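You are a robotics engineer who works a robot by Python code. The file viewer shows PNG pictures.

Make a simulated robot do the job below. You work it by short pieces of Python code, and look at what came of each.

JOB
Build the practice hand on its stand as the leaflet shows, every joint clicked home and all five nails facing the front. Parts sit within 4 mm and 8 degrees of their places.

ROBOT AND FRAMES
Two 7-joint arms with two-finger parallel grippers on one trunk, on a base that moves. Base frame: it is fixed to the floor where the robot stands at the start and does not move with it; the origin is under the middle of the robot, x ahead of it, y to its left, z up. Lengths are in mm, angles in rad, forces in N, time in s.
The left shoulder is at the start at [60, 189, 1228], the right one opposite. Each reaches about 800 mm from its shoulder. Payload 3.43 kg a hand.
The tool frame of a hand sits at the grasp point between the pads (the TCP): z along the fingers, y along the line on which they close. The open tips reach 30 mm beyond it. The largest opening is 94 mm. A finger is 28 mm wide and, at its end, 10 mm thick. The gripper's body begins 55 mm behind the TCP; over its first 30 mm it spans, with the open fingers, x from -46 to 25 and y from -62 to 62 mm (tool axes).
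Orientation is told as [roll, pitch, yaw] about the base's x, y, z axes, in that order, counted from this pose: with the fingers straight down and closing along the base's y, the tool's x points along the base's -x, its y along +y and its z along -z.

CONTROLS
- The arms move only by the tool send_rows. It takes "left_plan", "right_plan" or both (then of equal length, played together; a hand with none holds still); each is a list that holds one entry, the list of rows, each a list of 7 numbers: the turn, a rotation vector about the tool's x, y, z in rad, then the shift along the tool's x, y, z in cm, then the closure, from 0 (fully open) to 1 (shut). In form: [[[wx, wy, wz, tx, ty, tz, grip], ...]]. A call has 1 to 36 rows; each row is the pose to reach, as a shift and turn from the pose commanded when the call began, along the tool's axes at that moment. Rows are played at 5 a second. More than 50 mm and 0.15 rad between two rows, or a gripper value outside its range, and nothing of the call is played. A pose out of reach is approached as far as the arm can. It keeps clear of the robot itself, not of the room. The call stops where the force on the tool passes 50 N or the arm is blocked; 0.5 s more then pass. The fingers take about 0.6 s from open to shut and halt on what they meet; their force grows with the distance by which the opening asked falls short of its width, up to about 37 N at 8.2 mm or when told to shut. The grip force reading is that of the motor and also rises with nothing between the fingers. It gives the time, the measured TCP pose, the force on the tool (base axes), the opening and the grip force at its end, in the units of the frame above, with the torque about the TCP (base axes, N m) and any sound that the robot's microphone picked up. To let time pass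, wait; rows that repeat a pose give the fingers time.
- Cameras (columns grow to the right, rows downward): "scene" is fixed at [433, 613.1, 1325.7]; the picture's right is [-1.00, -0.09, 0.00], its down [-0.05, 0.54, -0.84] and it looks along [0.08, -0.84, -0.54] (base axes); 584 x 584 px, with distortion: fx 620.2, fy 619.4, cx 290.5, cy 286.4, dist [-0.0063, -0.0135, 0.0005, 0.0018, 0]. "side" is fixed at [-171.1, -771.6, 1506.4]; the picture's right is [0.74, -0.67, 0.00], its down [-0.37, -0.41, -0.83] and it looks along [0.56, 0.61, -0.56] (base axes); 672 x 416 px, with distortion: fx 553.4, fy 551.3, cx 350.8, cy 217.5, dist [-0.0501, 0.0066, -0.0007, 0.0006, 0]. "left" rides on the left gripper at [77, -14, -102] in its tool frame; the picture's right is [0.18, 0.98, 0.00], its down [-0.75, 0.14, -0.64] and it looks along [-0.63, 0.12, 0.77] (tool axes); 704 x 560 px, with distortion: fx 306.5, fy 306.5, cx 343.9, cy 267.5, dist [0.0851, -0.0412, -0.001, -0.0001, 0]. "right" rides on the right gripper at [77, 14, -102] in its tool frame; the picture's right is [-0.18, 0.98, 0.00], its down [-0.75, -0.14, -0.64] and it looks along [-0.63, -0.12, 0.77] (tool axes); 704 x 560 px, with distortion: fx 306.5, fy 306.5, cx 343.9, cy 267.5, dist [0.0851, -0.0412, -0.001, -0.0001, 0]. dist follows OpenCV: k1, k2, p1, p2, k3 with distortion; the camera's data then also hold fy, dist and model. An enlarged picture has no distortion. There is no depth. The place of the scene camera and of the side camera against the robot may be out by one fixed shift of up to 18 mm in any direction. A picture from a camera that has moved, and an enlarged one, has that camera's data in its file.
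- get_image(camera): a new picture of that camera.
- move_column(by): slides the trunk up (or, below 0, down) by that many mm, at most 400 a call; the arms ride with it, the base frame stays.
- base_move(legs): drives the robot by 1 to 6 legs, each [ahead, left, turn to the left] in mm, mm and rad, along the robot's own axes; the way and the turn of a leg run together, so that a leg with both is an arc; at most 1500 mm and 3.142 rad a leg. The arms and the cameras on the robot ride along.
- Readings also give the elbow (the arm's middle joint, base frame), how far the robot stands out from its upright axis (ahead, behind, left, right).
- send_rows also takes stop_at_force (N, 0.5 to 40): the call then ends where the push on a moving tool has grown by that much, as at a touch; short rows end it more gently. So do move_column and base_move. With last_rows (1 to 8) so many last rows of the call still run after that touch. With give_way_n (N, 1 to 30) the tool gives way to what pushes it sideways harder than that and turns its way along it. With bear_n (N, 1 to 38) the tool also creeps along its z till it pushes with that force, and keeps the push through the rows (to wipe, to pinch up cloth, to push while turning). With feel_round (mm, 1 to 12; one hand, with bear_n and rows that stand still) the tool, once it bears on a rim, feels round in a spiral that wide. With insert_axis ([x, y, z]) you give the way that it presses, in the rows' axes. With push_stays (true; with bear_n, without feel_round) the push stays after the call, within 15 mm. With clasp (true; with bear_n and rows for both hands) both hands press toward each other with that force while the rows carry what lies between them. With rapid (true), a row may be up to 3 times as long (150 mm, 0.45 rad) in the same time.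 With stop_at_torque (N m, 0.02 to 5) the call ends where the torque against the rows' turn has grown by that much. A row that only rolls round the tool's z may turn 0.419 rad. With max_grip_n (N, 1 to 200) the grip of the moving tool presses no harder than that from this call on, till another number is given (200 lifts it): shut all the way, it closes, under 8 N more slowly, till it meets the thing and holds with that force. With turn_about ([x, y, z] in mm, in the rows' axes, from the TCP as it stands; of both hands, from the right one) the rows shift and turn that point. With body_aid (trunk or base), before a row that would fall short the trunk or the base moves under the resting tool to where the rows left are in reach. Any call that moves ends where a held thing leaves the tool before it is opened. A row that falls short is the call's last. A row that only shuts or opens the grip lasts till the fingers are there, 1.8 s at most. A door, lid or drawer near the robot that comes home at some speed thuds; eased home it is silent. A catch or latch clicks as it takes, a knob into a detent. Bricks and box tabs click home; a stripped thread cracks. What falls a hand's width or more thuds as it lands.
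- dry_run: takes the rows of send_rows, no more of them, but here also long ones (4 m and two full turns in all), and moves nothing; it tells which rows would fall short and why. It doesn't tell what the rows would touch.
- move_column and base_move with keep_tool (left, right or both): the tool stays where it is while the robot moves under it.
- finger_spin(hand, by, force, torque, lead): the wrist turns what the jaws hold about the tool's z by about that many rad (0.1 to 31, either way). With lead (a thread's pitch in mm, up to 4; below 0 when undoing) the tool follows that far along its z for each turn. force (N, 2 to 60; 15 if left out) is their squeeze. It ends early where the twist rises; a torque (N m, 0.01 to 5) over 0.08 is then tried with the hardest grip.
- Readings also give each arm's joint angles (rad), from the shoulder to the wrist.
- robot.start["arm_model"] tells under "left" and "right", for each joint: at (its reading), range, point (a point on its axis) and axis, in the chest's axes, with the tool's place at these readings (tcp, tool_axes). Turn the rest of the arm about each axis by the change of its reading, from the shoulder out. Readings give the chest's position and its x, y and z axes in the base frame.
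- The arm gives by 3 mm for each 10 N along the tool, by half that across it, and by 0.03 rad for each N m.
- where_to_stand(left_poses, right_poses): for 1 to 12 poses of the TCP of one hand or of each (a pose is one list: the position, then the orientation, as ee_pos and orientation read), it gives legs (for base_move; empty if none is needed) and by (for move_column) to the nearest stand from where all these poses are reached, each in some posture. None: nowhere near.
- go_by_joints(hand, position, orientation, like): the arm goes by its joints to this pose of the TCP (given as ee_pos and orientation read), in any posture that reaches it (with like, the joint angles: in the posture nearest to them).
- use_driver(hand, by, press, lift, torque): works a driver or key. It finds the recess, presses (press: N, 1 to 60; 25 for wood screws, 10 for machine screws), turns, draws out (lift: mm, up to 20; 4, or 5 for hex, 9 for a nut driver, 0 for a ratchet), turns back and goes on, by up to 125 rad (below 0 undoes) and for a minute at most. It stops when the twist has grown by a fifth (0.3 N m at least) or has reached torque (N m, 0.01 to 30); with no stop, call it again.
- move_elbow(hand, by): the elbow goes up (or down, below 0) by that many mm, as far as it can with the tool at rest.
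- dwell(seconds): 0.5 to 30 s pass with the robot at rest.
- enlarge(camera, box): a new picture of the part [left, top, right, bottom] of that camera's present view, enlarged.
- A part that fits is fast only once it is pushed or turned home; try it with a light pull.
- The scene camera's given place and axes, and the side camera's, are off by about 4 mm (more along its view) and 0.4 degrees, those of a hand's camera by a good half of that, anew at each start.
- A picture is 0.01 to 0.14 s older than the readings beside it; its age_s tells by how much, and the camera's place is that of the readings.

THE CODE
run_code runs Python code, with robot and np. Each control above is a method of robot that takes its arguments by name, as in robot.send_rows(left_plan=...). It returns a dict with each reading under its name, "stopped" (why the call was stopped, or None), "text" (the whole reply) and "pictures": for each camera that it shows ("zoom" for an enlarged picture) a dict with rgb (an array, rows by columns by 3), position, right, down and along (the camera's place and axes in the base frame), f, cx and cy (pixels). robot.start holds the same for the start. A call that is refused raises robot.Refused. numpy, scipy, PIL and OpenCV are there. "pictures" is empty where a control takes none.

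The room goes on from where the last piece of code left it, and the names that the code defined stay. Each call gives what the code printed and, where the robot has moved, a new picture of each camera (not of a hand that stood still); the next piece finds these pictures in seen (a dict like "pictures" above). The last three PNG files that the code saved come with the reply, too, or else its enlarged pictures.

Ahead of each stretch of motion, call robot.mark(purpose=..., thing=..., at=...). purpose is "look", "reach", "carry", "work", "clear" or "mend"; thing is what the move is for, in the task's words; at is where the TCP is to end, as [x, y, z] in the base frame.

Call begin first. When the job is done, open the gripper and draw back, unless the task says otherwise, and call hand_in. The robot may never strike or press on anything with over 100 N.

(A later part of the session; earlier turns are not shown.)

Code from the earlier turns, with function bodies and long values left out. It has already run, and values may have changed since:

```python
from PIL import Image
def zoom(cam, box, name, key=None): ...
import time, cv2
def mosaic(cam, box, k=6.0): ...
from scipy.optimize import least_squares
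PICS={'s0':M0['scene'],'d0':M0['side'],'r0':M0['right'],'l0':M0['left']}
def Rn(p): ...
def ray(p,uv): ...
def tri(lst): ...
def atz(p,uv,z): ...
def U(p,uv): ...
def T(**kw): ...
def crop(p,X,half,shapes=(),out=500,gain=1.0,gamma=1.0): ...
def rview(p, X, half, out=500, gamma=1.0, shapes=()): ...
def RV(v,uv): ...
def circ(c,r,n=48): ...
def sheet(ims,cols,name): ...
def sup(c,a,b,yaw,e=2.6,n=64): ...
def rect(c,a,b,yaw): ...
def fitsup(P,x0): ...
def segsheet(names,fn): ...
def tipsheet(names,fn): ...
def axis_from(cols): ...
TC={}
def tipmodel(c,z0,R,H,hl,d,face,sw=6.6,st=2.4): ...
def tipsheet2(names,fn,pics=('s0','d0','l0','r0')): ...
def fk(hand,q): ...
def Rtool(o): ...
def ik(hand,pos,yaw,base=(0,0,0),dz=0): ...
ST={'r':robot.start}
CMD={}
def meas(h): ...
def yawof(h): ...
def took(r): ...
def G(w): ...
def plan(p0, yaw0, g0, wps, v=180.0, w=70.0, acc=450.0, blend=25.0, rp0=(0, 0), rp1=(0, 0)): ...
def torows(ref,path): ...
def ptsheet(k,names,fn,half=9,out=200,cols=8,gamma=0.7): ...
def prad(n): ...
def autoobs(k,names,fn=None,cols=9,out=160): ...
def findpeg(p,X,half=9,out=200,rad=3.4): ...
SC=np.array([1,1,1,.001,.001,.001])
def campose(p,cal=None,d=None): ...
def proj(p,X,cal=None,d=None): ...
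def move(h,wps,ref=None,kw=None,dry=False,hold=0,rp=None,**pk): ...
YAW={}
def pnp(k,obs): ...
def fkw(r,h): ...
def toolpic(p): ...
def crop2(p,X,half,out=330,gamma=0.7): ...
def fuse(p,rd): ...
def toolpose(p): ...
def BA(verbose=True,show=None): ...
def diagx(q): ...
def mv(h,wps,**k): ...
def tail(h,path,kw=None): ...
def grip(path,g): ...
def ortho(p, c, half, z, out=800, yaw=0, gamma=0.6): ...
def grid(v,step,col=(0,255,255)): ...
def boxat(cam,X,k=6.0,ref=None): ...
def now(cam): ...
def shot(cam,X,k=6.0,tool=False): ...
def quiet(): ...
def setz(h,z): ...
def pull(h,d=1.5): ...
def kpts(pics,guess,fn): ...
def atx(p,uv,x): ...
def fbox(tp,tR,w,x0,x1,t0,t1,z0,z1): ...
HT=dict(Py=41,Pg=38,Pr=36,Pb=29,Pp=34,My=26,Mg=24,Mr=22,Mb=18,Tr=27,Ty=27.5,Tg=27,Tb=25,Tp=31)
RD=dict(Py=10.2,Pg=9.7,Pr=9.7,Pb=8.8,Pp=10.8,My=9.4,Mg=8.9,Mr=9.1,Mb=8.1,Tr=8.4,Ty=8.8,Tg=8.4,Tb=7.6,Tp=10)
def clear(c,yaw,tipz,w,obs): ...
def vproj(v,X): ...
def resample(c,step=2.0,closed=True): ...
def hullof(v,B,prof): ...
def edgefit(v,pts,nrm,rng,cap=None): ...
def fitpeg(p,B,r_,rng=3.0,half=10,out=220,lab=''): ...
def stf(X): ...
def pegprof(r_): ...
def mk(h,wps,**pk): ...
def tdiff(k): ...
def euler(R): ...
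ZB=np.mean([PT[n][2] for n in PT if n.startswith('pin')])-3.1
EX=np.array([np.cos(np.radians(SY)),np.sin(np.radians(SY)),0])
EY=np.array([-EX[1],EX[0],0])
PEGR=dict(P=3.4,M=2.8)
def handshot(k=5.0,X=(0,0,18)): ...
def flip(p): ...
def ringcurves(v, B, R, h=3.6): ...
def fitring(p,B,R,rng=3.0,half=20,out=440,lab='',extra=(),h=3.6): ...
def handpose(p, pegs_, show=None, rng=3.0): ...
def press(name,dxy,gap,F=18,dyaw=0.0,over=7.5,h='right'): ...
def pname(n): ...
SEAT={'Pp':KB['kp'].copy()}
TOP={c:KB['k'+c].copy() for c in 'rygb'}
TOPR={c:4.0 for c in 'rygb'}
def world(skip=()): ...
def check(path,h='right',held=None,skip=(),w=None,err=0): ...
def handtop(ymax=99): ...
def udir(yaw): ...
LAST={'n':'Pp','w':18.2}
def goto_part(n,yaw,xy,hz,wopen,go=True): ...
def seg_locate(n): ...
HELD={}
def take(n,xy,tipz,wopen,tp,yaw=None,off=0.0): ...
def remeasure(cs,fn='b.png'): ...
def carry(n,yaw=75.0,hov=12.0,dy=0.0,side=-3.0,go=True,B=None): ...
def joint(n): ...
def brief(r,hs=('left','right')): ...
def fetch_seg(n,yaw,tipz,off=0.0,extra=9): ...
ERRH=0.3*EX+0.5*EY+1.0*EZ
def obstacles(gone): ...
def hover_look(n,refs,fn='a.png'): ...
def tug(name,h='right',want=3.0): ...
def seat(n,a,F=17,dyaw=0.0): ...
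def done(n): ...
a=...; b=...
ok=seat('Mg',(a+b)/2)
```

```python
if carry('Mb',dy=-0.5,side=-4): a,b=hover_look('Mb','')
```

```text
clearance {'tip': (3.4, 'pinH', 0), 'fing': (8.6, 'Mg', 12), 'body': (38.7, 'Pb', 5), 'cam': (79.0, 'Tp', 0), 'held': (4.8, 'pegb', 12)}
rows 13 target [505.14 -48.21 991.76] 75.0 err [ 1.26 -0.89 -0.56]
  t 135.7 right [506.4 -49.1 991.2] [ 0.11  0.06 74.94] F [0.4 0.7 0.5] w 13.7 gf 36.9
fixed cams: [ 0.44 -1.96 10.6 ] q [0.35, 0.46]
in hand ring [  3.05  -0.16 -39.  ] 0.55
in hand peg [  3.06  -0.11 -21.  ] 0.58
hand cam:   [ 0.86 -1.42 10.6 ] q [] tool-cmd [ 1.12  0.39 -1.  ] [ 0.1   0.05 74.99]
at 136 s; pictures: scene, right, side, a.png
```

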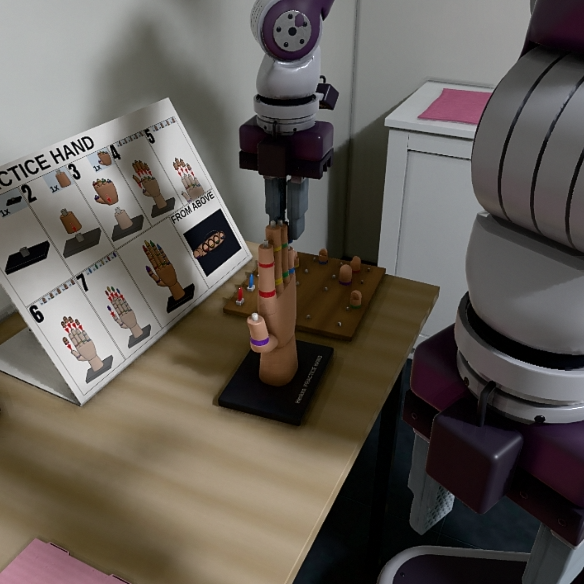

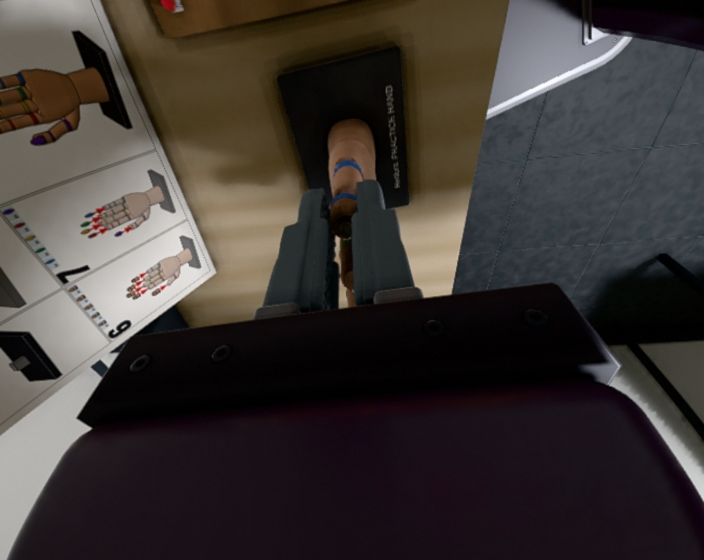

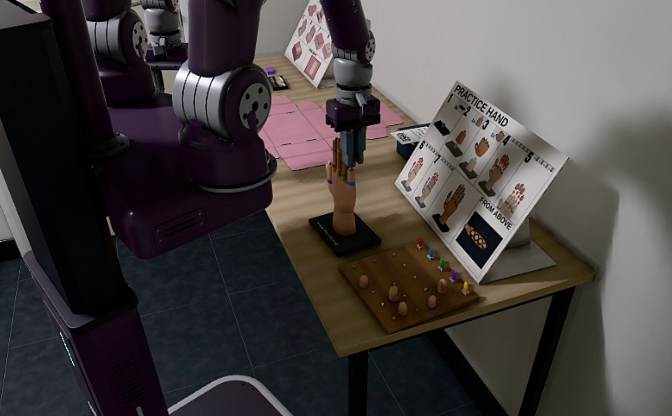

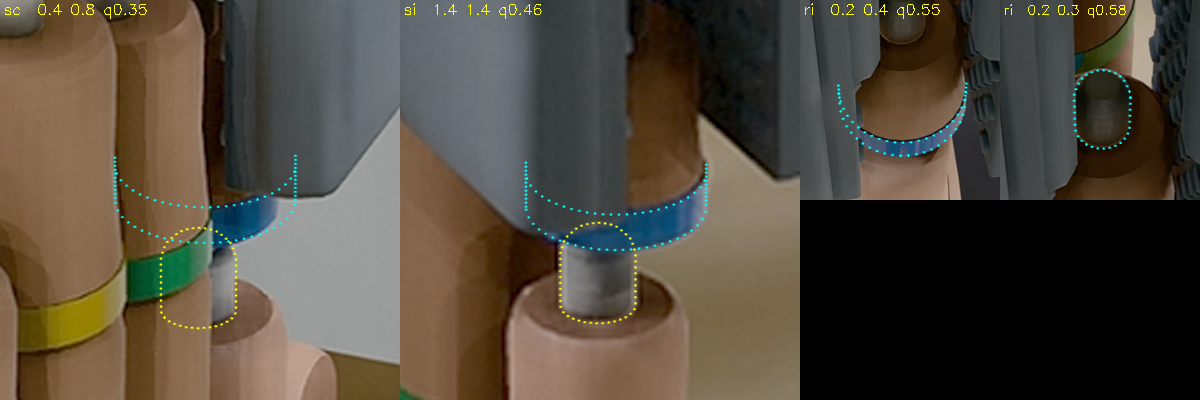

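```python
def fitring(p,B,R,rng=3.0,half=20,out=440,lab='',extra=(),h=3.6,xr=None):
    B=np.asarray(B,float); v=rview(p,B+[0,0,-1],half,out); k=out/2/half
    pts,nrm=ringcurves(v,B,R,h)
    if xr is not None:
        m=((pts[:,0]-out/2)/k>=xr[0])&((pts[:,0]-out/2)/k<=xr[1]); pts,nrm=pts[m],nrm[m]
    s,q=edgefit(v,pts,nrm,int(rng*k))
    v['im']=((v['im']/255.)**0.65*255).astype(np.uint8)
    for a_ in (pts+s)[::4]: cv2.circle(v['im'],(int(a_[0]*16),int(a_[1]*16)),10,(0,255,255),-1,cv2.LINE_AA,4)
    for Bp,r_ in extra:
        for a_ in resample(hullof(v,Bp,pegprof(r_)))[0][::3]: cv2.circle(v['im'],(int(a_[0]*16),int(a_[1]*16)),10,(255,255,0),-1,cv2.LINE_AA,4)
    v['off']=s/k; v['q']=q; v['uv']=RV(v,vproj(v,B)[0]+s)[1]
    cv2.putText(v['im'],'%s %s %.1f %.1f q%.2f'%(p['cam'][:2],lab,*v['off'],q),(3,14),0,0.5,(255,255,0),1); return v
def ringpose(p,refs,rng=3.0):
    p.pop('d',None); vs_=[fitring(p,b_+[0,0,0.3],r_,rng=rng,half=13,out=200,xr=(-r_*0.92,r_*0.92)) for b_,r_ in refs]
    X=np.array([b_+[0,0,0.3] for b_,_ in refs]); uv=np.array([v['uv'] for v in vs_])
    s=least_squares(lambda x:np.r_[((proj(p,X,None,x*SC)-uv)/1.5).ravel(),x[:3]/1.0,x[3:]/1.5],np.zeros(6)); p['d']=s.x*SC
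    return toolpose(p),vs_
B=HELD['B']; Bh=B+[0,0,10.8]-0.7*EY+1.2*EX
vs=[fitring(HELD['vs'][0]['p'],Bh,RD['Mb'],rng=2,half=18,out=400,xr=(3,12),extra=[(B,3.4)]),fitring(HELD['vs'][1]['p'],Bh,RD['Mb'],rng=2,half=18,out=400,xr=(-3,12),extra=[(B,3.4)])]
X=tri([(v['p'],v['uv']) for v in vs]); a=stf(X)-stf(B); print(a)
ph=HELD['ph']; (tp,tR),v2=ringpose(ph,[(SEAT['Pb'],RD['Pb'])])
b=stf(atz(ph,proj(flip(ph),HELD['Xi']),X[2]))-stf(B); print(b)
sheet(vs+[cv2.resize(v2[0]['im'],(400,400))],3,'a.png')
```

```text
[ 1.66 -0.38  9.96]
[1.47 0.77 9.96]
at 136 s; pictures: a.png
```

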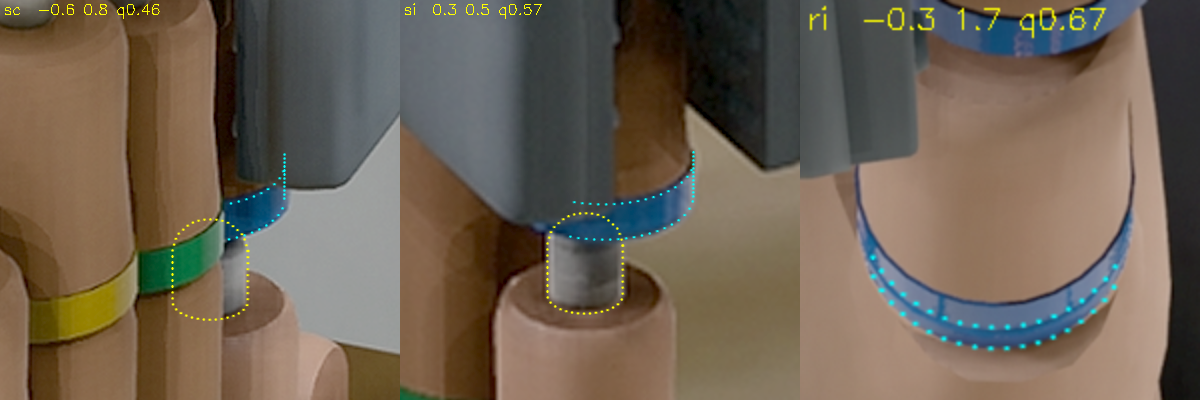

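```python
ok=seat('Mb',np.array([1.5,-0.45,10.1])); joint('Mb'); print(ok)
tipP={'Tr':(8.35,27,15.8,3.8,-15),'Ty':(8.75,27.5,15.8,4.1,164.5),'Tg':(8.35,27,15.8,3.8,66),'Tb':(7.5,25,15.8,3.1,84),'Tp':(9.9,31,15.8,5.2,-42)}
def tipov(p,n,c=None,z0=None,face=None,half=16,out=480,gamma=0.6,P=None):
    R,H,hl,d,fa=P or tipP[n]; c=TC[n] if c is None else c; z0=ZB if z0 is None else z0; fa=fa if face is None else face
    return rview(p,[c[0],c[1],z0+15],half,out,gamma=gamma,shapes=tipmodel(c,z0,R,H,hl,d,np.radians(fa))[1:])
sheet([tipov(PICS['r7'],'Ty'),tipov(PICS['r7'],'Tp'),tipov(PICS['r7'],'Tg'),tipov(PICS['r2'],'Tb'),tipov(PICS['r2'],'Tr'),tipov(PICS['r2'],'Ty')],3,'a.png')
```

```text
rows 5 target [503.8  -47.38 971.66] 75.0 err [1.8  0.48 9.54]
  t 137.4 right [505.6 -46.9 981.2] [-0.06 -0.11 74.94] F [0.4 0.5 2.5] w 13.7 gf 37.3
  | heard: snap | stopped in row 5 (right hand): the force on the tool changed by as much as was asked; the commanded pose now l
sank 10.0 of 10.1, snap True
rows 3 target [503.8  -47.38 983.7 ] 75.0 err [ 1.6   0.58 -2.4 ]
  t 138.0 right [505.4 -46.8 981.3] [-0.17 -0.11 74.94] F [ 2.9  2.6 -3.2] w 13.7 gf 36.7
TUG 2.0 mm asked, rose 0.1, Fz -3.2
True
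at 138 s; pictures: scene, right, side, c.png, a.png
```

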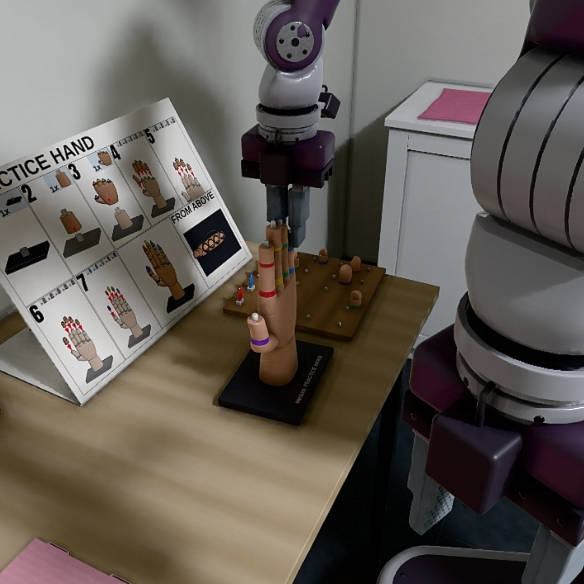

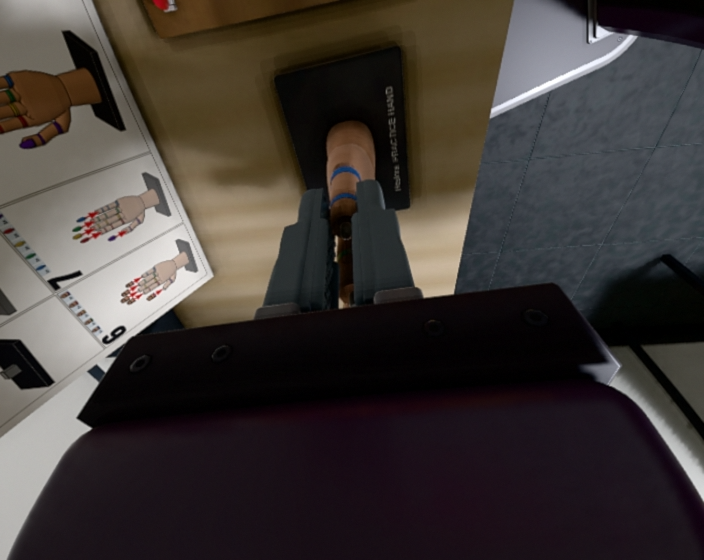

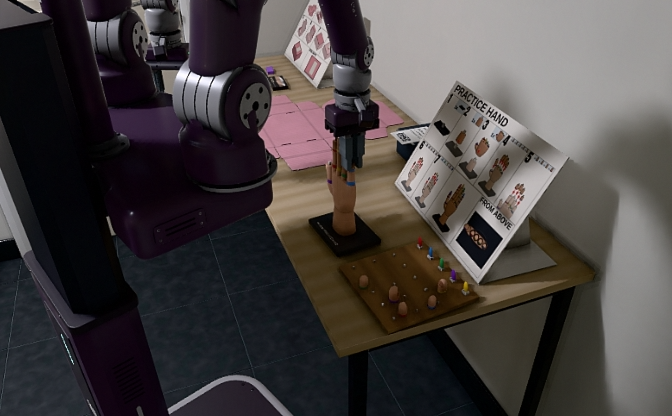

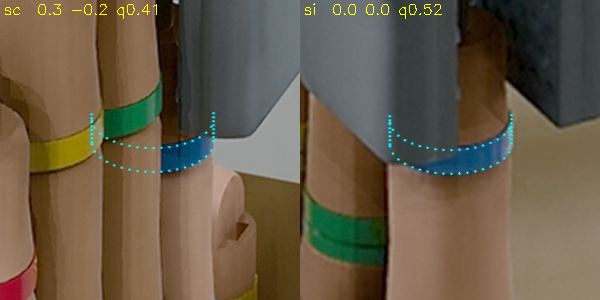

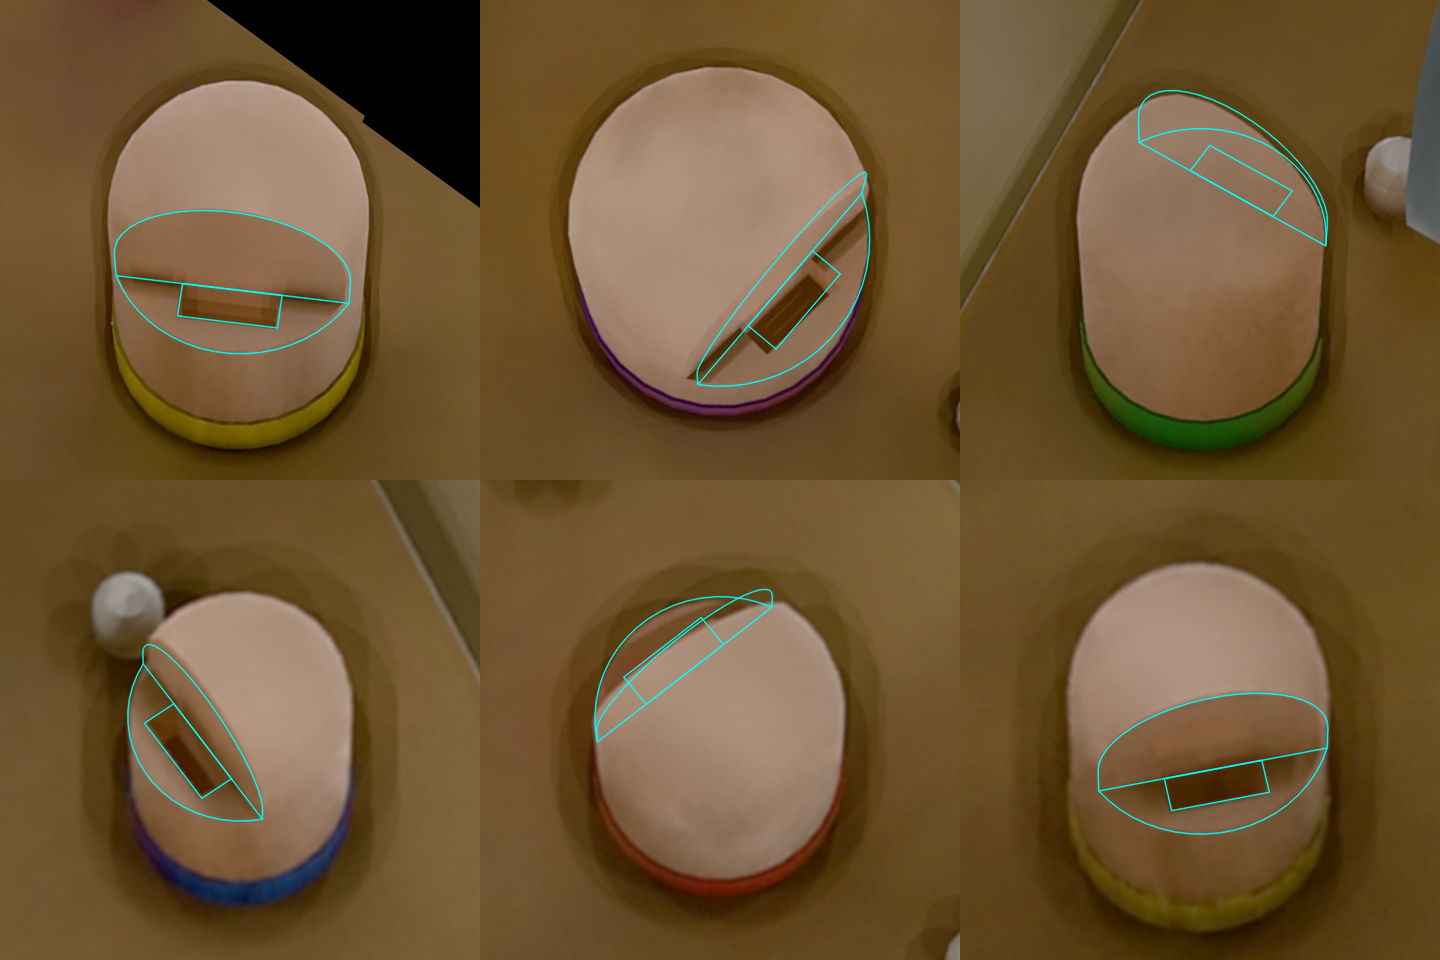

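```python
FACE=dict(Tr=-17,Ty=164.5,Tg=66,Tb=84,Tp=-46)
def ledge(p,n,c=None,z0=None,face=None,out=440,half=11,gamma=0.55):
    c=TC[n] if c is None else c; z0=ZB if z0 is None else z0; face=FACE[n] if face is None else face
    v=ortho(p,c,half,z0+15.8,out,face+180,gamma); return grid(v,out/half)
sl=[shot('side',np.r_[TC[n],ZB+14]) for n in('Tr',)]; sc_=[shot('scene',np.r_[TC[n],ZB+14]) for n in('Tg',)]
sheet([ledge(PICS['r7'],'Ty'),ledge(PICS['r7'],'Tp'),ledge(PICS['r2'],'Tb'),ledge(PICS['r2'],'Tr'),ledge(PICS['l0'],'Tg'),ledge(PICS['r2'],'Tg'),ledge(sc_[0],'Tg'),ledge(PICS['s0'],'Tb')],4,'a.png')
```

```text
at 138 s; pictures: a.png
```

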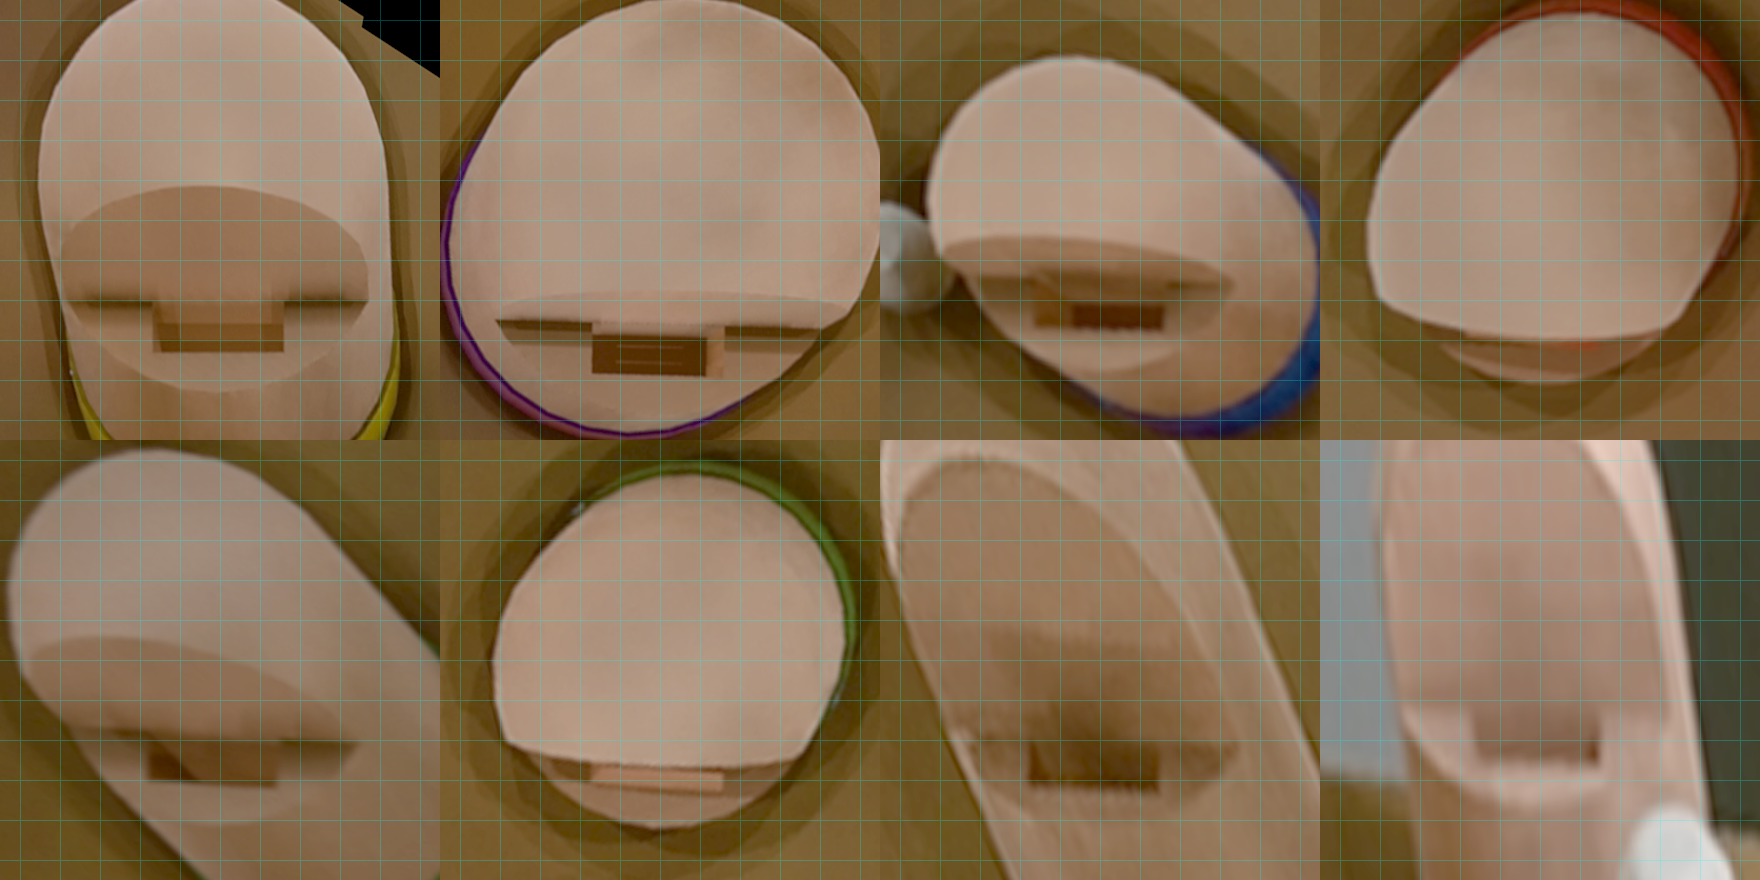

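```python
FACE.update(Tp=-47.4,Tb=82.2,Tg=63,Tr=-19)
def tip_locate(n,fn='a.png'):
    Bn=np.r_[TC[n],ZB]; p=shot('right',Bn+[0,0,12],6); R=RD[n]
    v=fitring(p,Bn+[0,0,0.2],R,rng=3.5,half=15,out=440,xr=(-R*0.95,R*0.95))
    s=least_squares(lambda x:np.r_[(proj(p,Bn+[0,0,0.2],None,x*SC)-v['uv'])/1.5,x[:3]/1.0,x[3:]/1.5],np.zeros(6)); p['d']=s.x*SC
    tp,tR=toolpose(p); print('tool-cmd',stf(tp)-stf(CMD['right'][0]),'eul',euler(tR),'q',v['q'])
    tipP[n]=tipP[n][:4]+(FACE[n],)
    sheet([v,tipov(p,n,out=440),ledge(p,n)],3,fn); HELD['pl']=p; return tp,tR
def goto_tip(n,yaw,off=0.0):
    xy=TC[n]+off*udir(yaw)[:2]
    if goto_part(n,yaw,xy,ZB+HT[n]+7+30.2,2*RD[n]+9): return tip_locate(n)
tp,tR=goto_tip('Tp',42.6)
```

```text
clearance {'tip': (3.3, 'Mb', 0), 'fing': (6.7, 'Mg', 0), 'body': (42.0, 'pegy', 0), 'cam': (91.2, 'pegg', 0)}
rows 13 target [ 432.04 -248.33  838.19] 42.6 err [ 1.66  0.43 -0.99]
  t 142.5 right [ 433.7 -247.9  837.2] [ 0.11  0.06 42.69] F [-0.2  0.4 -1. ] w 28.8 gf 0.1
tool-cmd [ 1.4   0.34 -1.51] eul [ 0.05  0.02 42.66] q 0.657431539364427
at 143 s; pictures: scene, right, side, a.png
```

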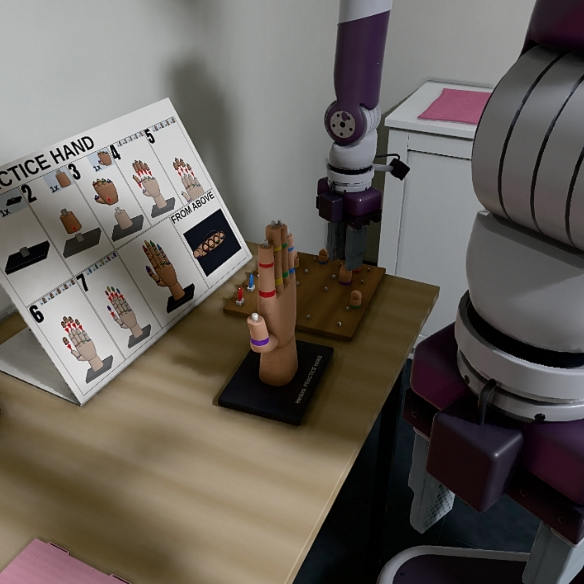

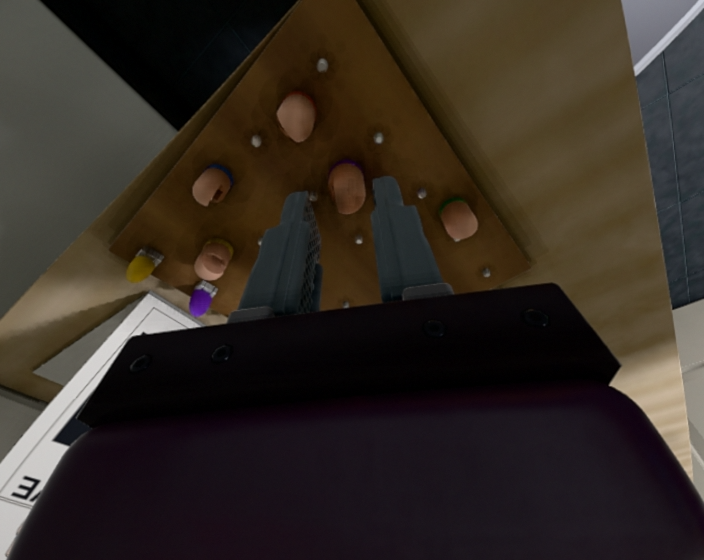

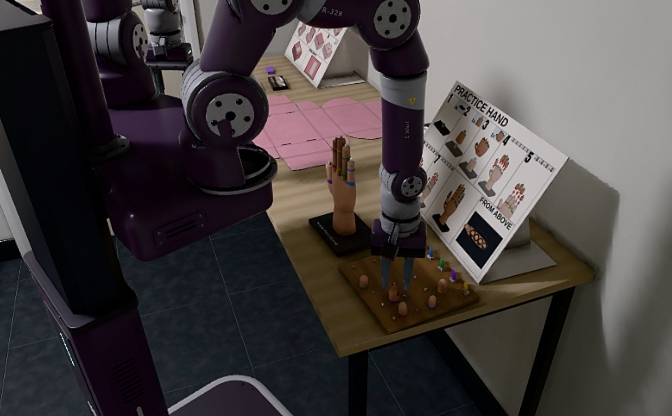

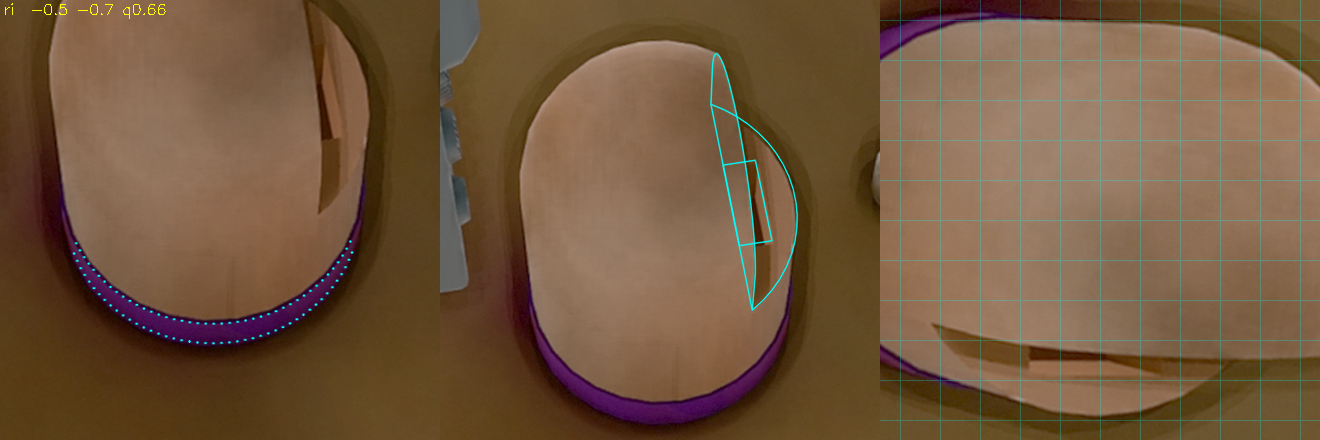

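```python
def take_tip(n,tp,yaw=None,off=0.0,tipz=8.7):
    yaw=YAW['right'] if yaw is None else yaw; c=CMD['right'][0]
    ok=take(n,TC[n]+off*udir(yaw)[:2],tipz,2*RD[n]+8,c+(tp-c)*[0.6,0.6,0.6],yaw=yaw,off=off)
    if ok: HELD['rel']=FACE[n]-yaw
    return ok
if take_tip('Tp',tp):
    ph=handshot(6,(0,0,26)); Image.fromarray(((ph['rgb']/255.)**0.6*255).astype(np.uint8)).save('a.png')
    remeasure('prygb')
    carry('Tp',yaw=-105,side=5,go=False)
```

```text
clearance {'tip': (2.2, 'pinF', 3), 'fing': (16.4, 'Tr', 3), 'body': (66.9, 'Tg', 3), 'cam': (81.9, 'Tr', 3)}
rows 5 target [ 432.04 -248.33  808.89] 42.6 err [0.16 0.43 0.11]
  t 144.2 right [ 432.2 -247.9  809. ] [ 0.11  0.06 42.69] F [ 0.1 -0.1 -0.5] w 18.8 gf 37.1
peg p [  0.15  69.05 904.82] change [-0.   -0.02  0.  ] q [0.77, 0.63] 
peg r [ -0.02  33.09 978.94] change [-0.12  0.09  0.09] q [0.63, 0.52] 
peg y [  0.02  11.13 991.85] change [-0.02  0.01 -0.01] q [0.55, 0.58] 
peg g [  0.01 -10.89 982.88] change [0.02 0.07 0.15] q [0.39, 0.65] KEPT
peg b [ -0.04 -33.04 960.2 ] change [ 0.05 -0.01  0.44] q [0.31, 0.58] KEPT
clearance {'tip': (3.3, 'pinF', 0), 'fing': (14.1, 'Pr', 30), 'body': (14.8, 'pegy', 30), 'cam': (82.2, 'Mr', 30), 'held': (4.8, 'pegp', 30)}
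NOT RUN 3.3 every row is in reach
at 144 s; pictures: scene, right, side, a.png, b.png
```

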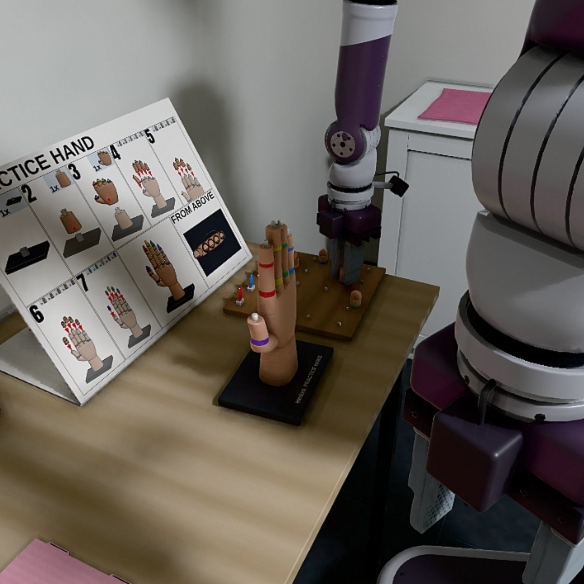

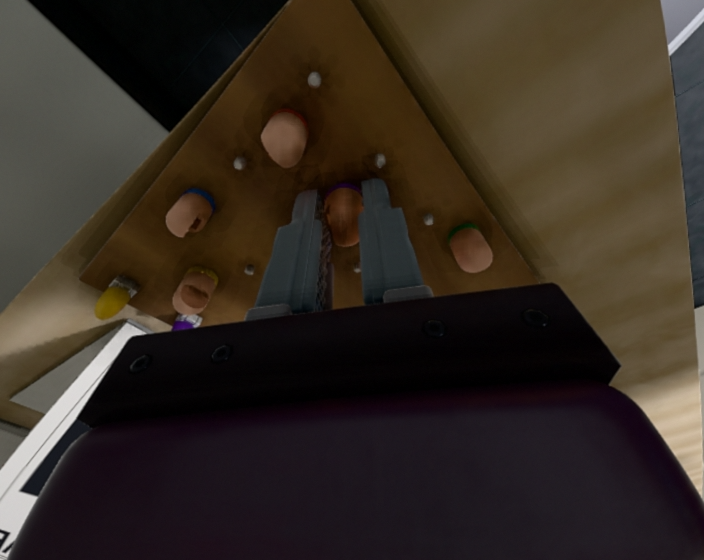

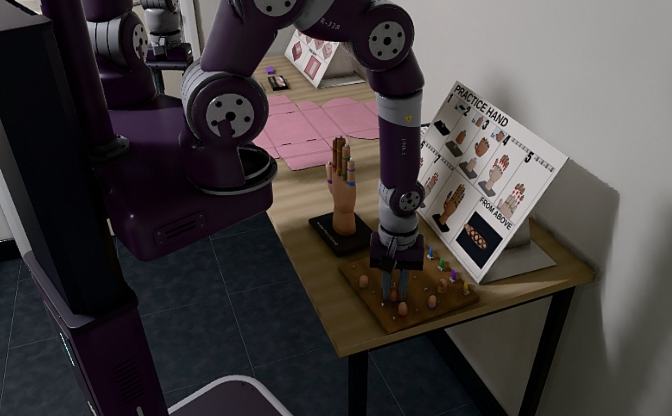

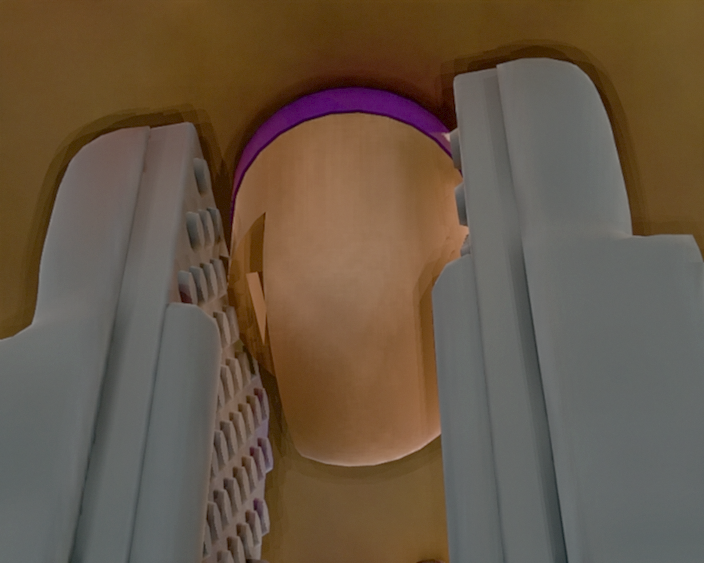

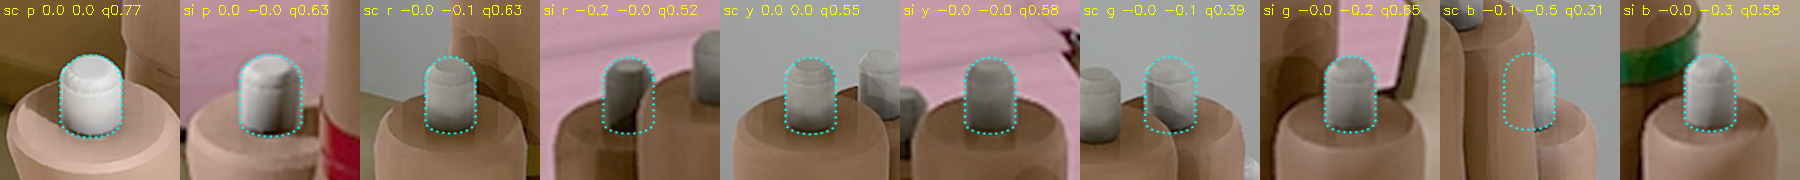

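```python
TOP['b'][2]+=0.3; TOP['g'][2]+=0.15
def tipcheck(n,fn='b.png'):
    X=HELD['X']; fq=flip(HELD['ph']); Xi=HELD['Xi']
    # in the flipped tool frame the base-like yaw is 0, so the facing there is HELD['rel']
    Xi=atz(fq,proj(fq,Xi),X[2]-HELD['tp'][2])
    vs=[tipov(fq,n,c=Xi[:2],z0=Xi[2]-0.2,face=HELD['rel'],out=400),ledge(fq,n,c=Xi[:2],z0=Xi[2]-0.2,face=HELD['rel'],out=400)]
    vs+=[tipov(v['p'],n,c=X[:2],z0=X[2]-0.2,face=165,out=400) for v in HELD['vs']]
    sheet(vs,4,fn)
if carry('Tp',yaw=-105,side=5):
    a,b=hover_look('Tp',''); tipcheck('Tp')
```

```text
clearance {'tip': (3.3, 'pinF', 0), 'fing': (14.1, 'Pr', 30), 'body': (14.8, 'pegy', 30), 'cam': (82.2, 'Mr', 30), 'held': (4.8, 'pegp', 30)}
rows 31 target [532.83  54.2  954.72] -105.0 err [ 1.97 -0.4  -0.32]
  t 151.5 right [534.8  53.8 954.4] [   0.11   -0.11 -104.85] F [0.7 0.  0. ] w 18.3 gf 36.5
fixed cams: [ 1.37  0.5  12.34] q [0.54, 0.38]
in hand ring [ -0.4   -0.22 -38.9 ] 0.66
hand cam:   [ 1.03  1.14 12.34] q [] tool-cmd [1.33 0.68 0.05] [   0.16   -0.17 -104.89]
at 152 s; pictures: scene, right, side, a.png, b.png
```

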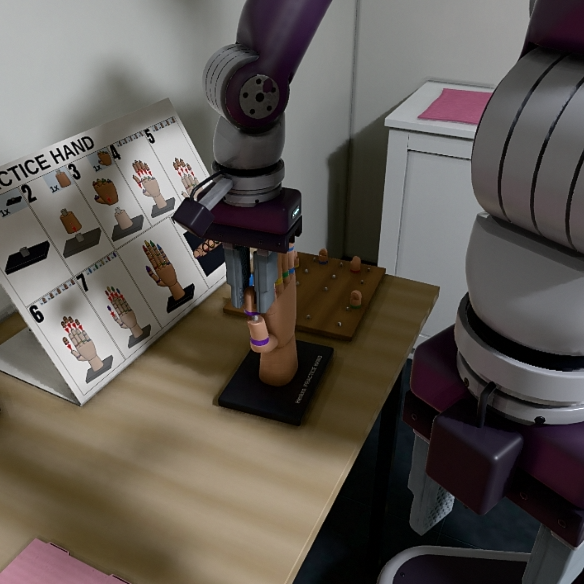

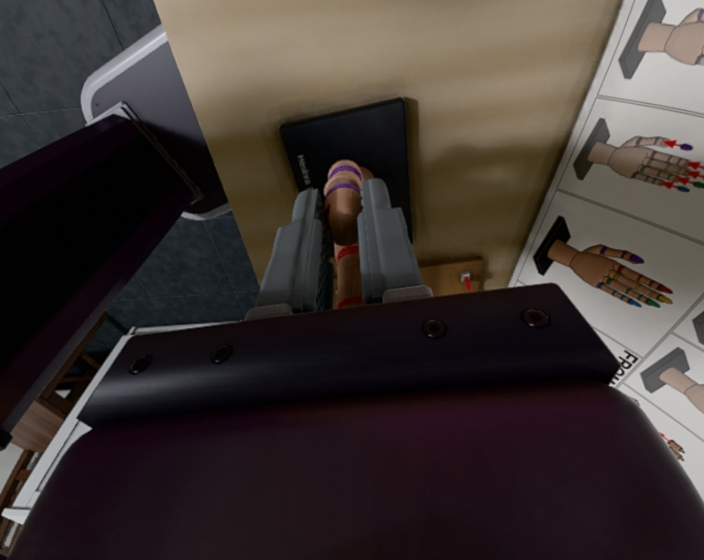

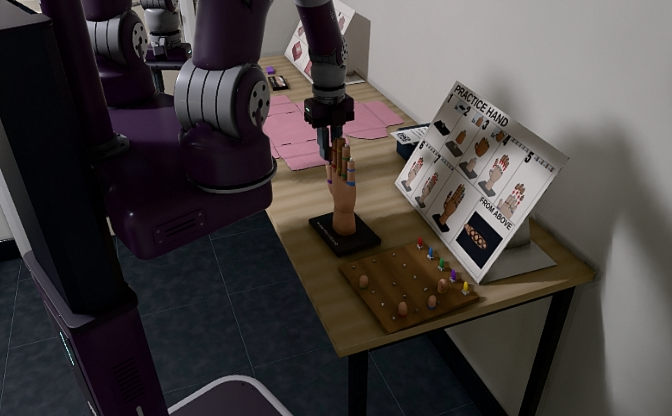

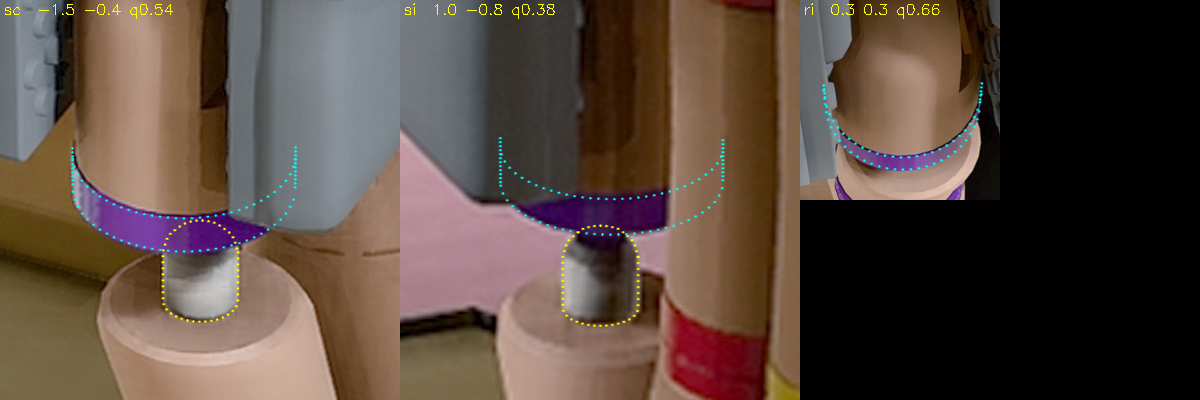

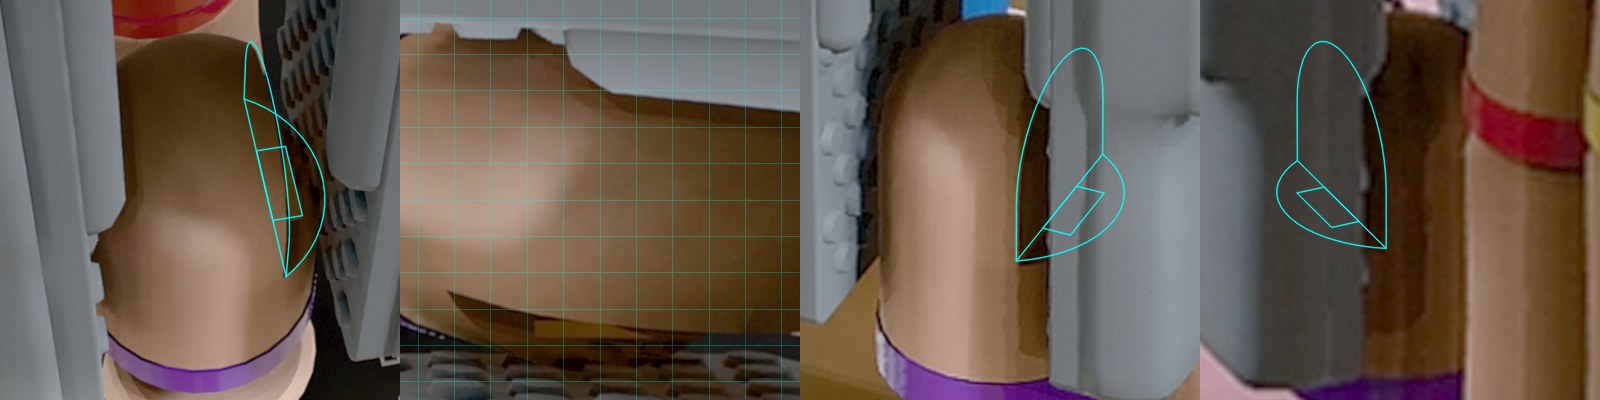

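```python
ok=seat('Tp',np.array([1.28,0.7,12.2])); joint('Tp'); print(ok)
if ok: tp,tR=goto_tip('Tr',-109,off=2.5)
```

```text
rows 5 target [531.41  53.86 932.52] -105.0 err [ 0.49 -1.06 11.28]
  t 153.2 right [531.9  52.8 943.8] [   0.46    0.   -104.85] F [0.8 0.7 2. ] w 18.3 gf 36.6
  | heard: snap | stopped in row 5 (right hand): the force on the tool changed by as much as was asked; the commanded pose now l
sank 10.6 of 12.2, snap True
rows 3 target [531.41  53.86 944.37] -105.0 err [ 0.59 -1.16 -0.47]
  t 153.9 right [532.   52.7 943.9] [   0.11   -0.17 -104.85] F [ 2.6  0.2 -1.7] w 18.3 gf 36.9
TUG 1.9 mm asked, rose 0.1, Fz -1.7
True
clearance {'tip': (3.6, 'Tp', 0), 'fing': (8.7, 'Tp', 0), 'body': (8.9, 'pegy', 0), 'cam': (59.8, 'pegg', 12)}
rows 20 target [ 415.35 -288.35  834.19] -109.0 err [-0.75 -1.35 -1.89]
  t 159.5 right [ 414.6 -289.7  832.3] [   0.23    0.11 -108.86] F [ 1.4  1.3 -0.2] w 25.4 gf 0.1
tool-cmd [-0.9  -0.97 -2.06] eul [   0.24    0.08 -108.85] q 0.6492173759714692
at 160 s; pictures: scene, right, side, c.png, a.png
```

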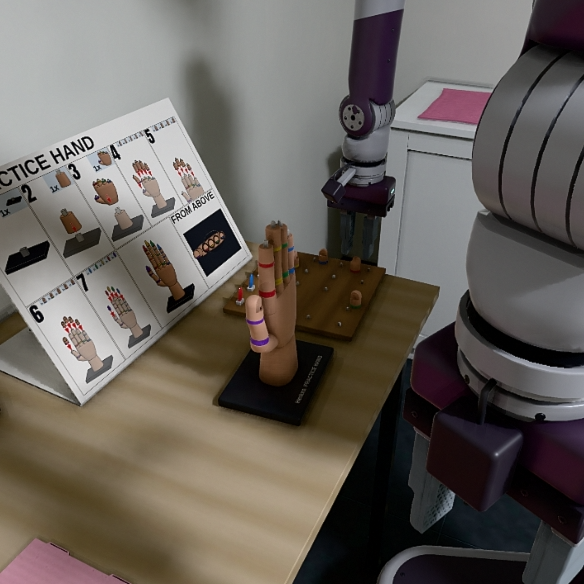

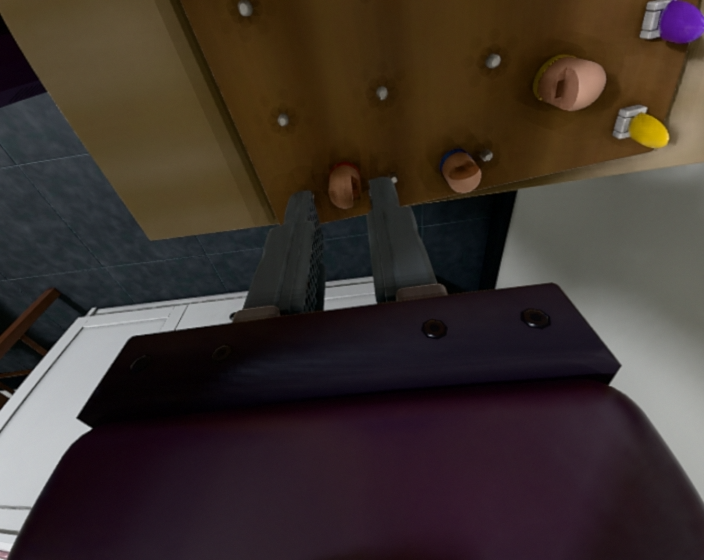

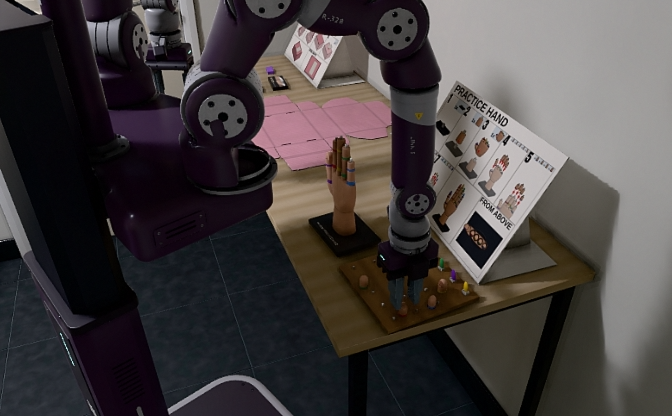

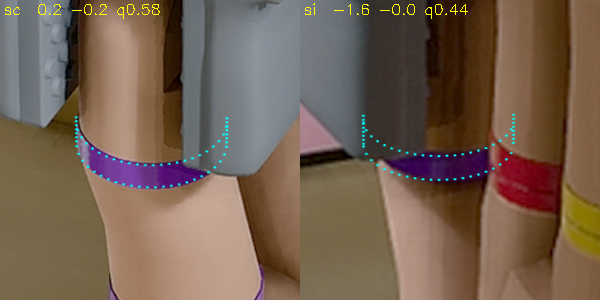

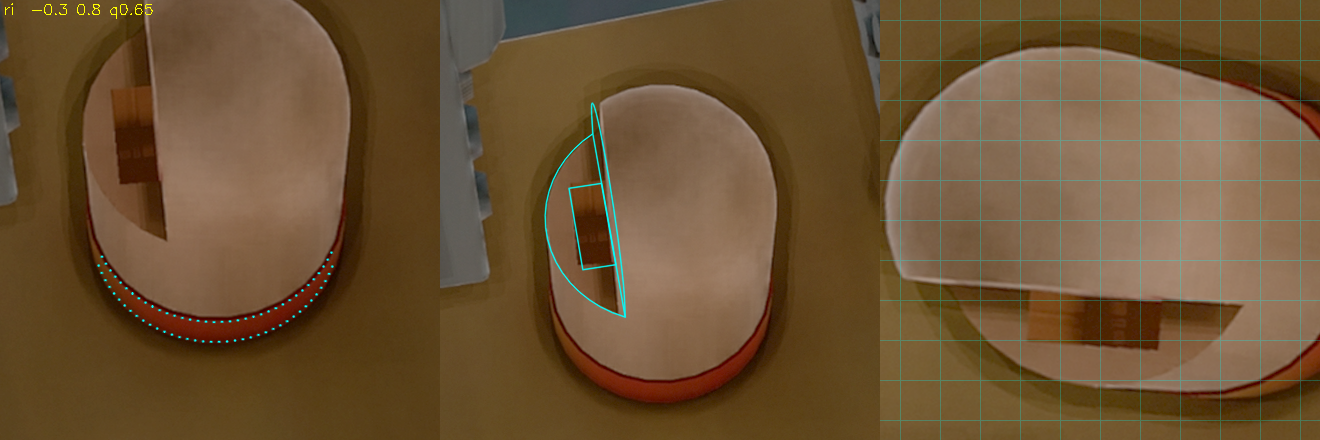

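```python
FACE['Tr']=-23.3
def spread(c,y0,yaw,pts,i0,i1):
    P=np.array([c]+[np.asarray(q,float) for q in pts]); s=np.r_[0,np.cumsum(np.linalg.norm(np.diff(P,axis=0),axis=1))][1:]
    return y0+(yaw-y0)*np.clip((s-s[i0])/(s[i1]-s[i0]),0,1)
def carry(n,yaw=75.0,hov=12.0,dy=0.0,side=-3.0,go=True,B=None,dx=0.0):
    B=TOP[n[1]] if B is None else B; c=CMD['right'][0].copy(); y0=YAW['right']
    tg=B+HELD['off']*udir(yaw)+[0,0,HELD['dz']+hov]+dy*EY+dx*EX-ERRH; yB=stf(B)[1]
    zt=max(handtop(yB+(12 if n[1]!='p' else 0))+HELD['dz']+12-ERRH[2],tg[2]+25)
    z1=ZB+34+HELD['dz']+25; ap=tg+side*EY; f=np.clip((-95-stf(c)[1])/(yB-stf(c)[1]),0.15,0.8); midp=c+(ap-c)*f
    pts=[c+[0,0,14],[c[0],c[1],z1],[midp[0],midp[1],max(z1,zt-(25 if n[1]=='b' else 5))],[ap[0],ap[1],zt+5],ap+[0,0,14],tg]
    ys=spread(c,y0,yaw,pts,0,3); sp=[45,200,200,200,120,60]
    path=mk('right',[(q,y,None,s) for q,y,s in zip(pts,ys,sp)],blend=[3,35,45,20,5],v=200)
    m=check(path,held=(HELD['off'],RD.get(n,3),HELD['dz']),w=LAST['w']+1.5)
    txt=robot.dry_run(right_plan=[torows(CMD['right'],path[:36])])['text']
    if not go or m<0.5 or 'every row' not in txt or len(path)>36: print('NOT RUN',m,txt,len(path)); return False
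    robot.mark(purpose='carry',thing=pname(n),at=[float(x) for x in tg+ERRH-[0,0,hov]])
    tail('right',path); HELD.update(B=B.copy(),hov=hov,dy=dy); return True
if take_tip('Tr',tp,yaw=-113.3,off=2.5,tipz=9.0):
    if carry('Tr',yaw=75,side=3):
        a,b=hover_look('Tr','yg'); tipcheck('Tr')
```

```text
clearance {'tip': (2.5, 'pinA', 3), 'fing': (26.4, 'Tb', 3), 'body': (69.2, 'Tb', 3), 'cam': (83.3, 'Tg', 3)}
rows 5 target [ 415.18 -288.28  809.19] -113.3 err [ 1.02 -0.22  0.11]
  t 161.1 right [ 416.2 -288.5  809.3] [   0.      0.11 -113.39] F [ 0.  -0.2  1.9] w 15.4 gf 36.9
clearance {'tip': (3.6, 'pinA', 0), 'fing': (29.8, 'pegy', 31), 'body': (70.3, 'Tb', 0), 'cam': (84.4, 'Tg', 0), 'held': (4.8, 'My', 31)}
NOT RUN 3.6 right hand would fall short: row 28, 29, 30, 31, 32 (row 28: joint 7 at its end (1 is at the shoulder); short by 5.0 mm and 2.478 rad; another posture of the arm reaches the last pose; with body_aid the robot looks for a place from which the rows are in reach) 32
at 161 s; pictures: scene, right, side
```

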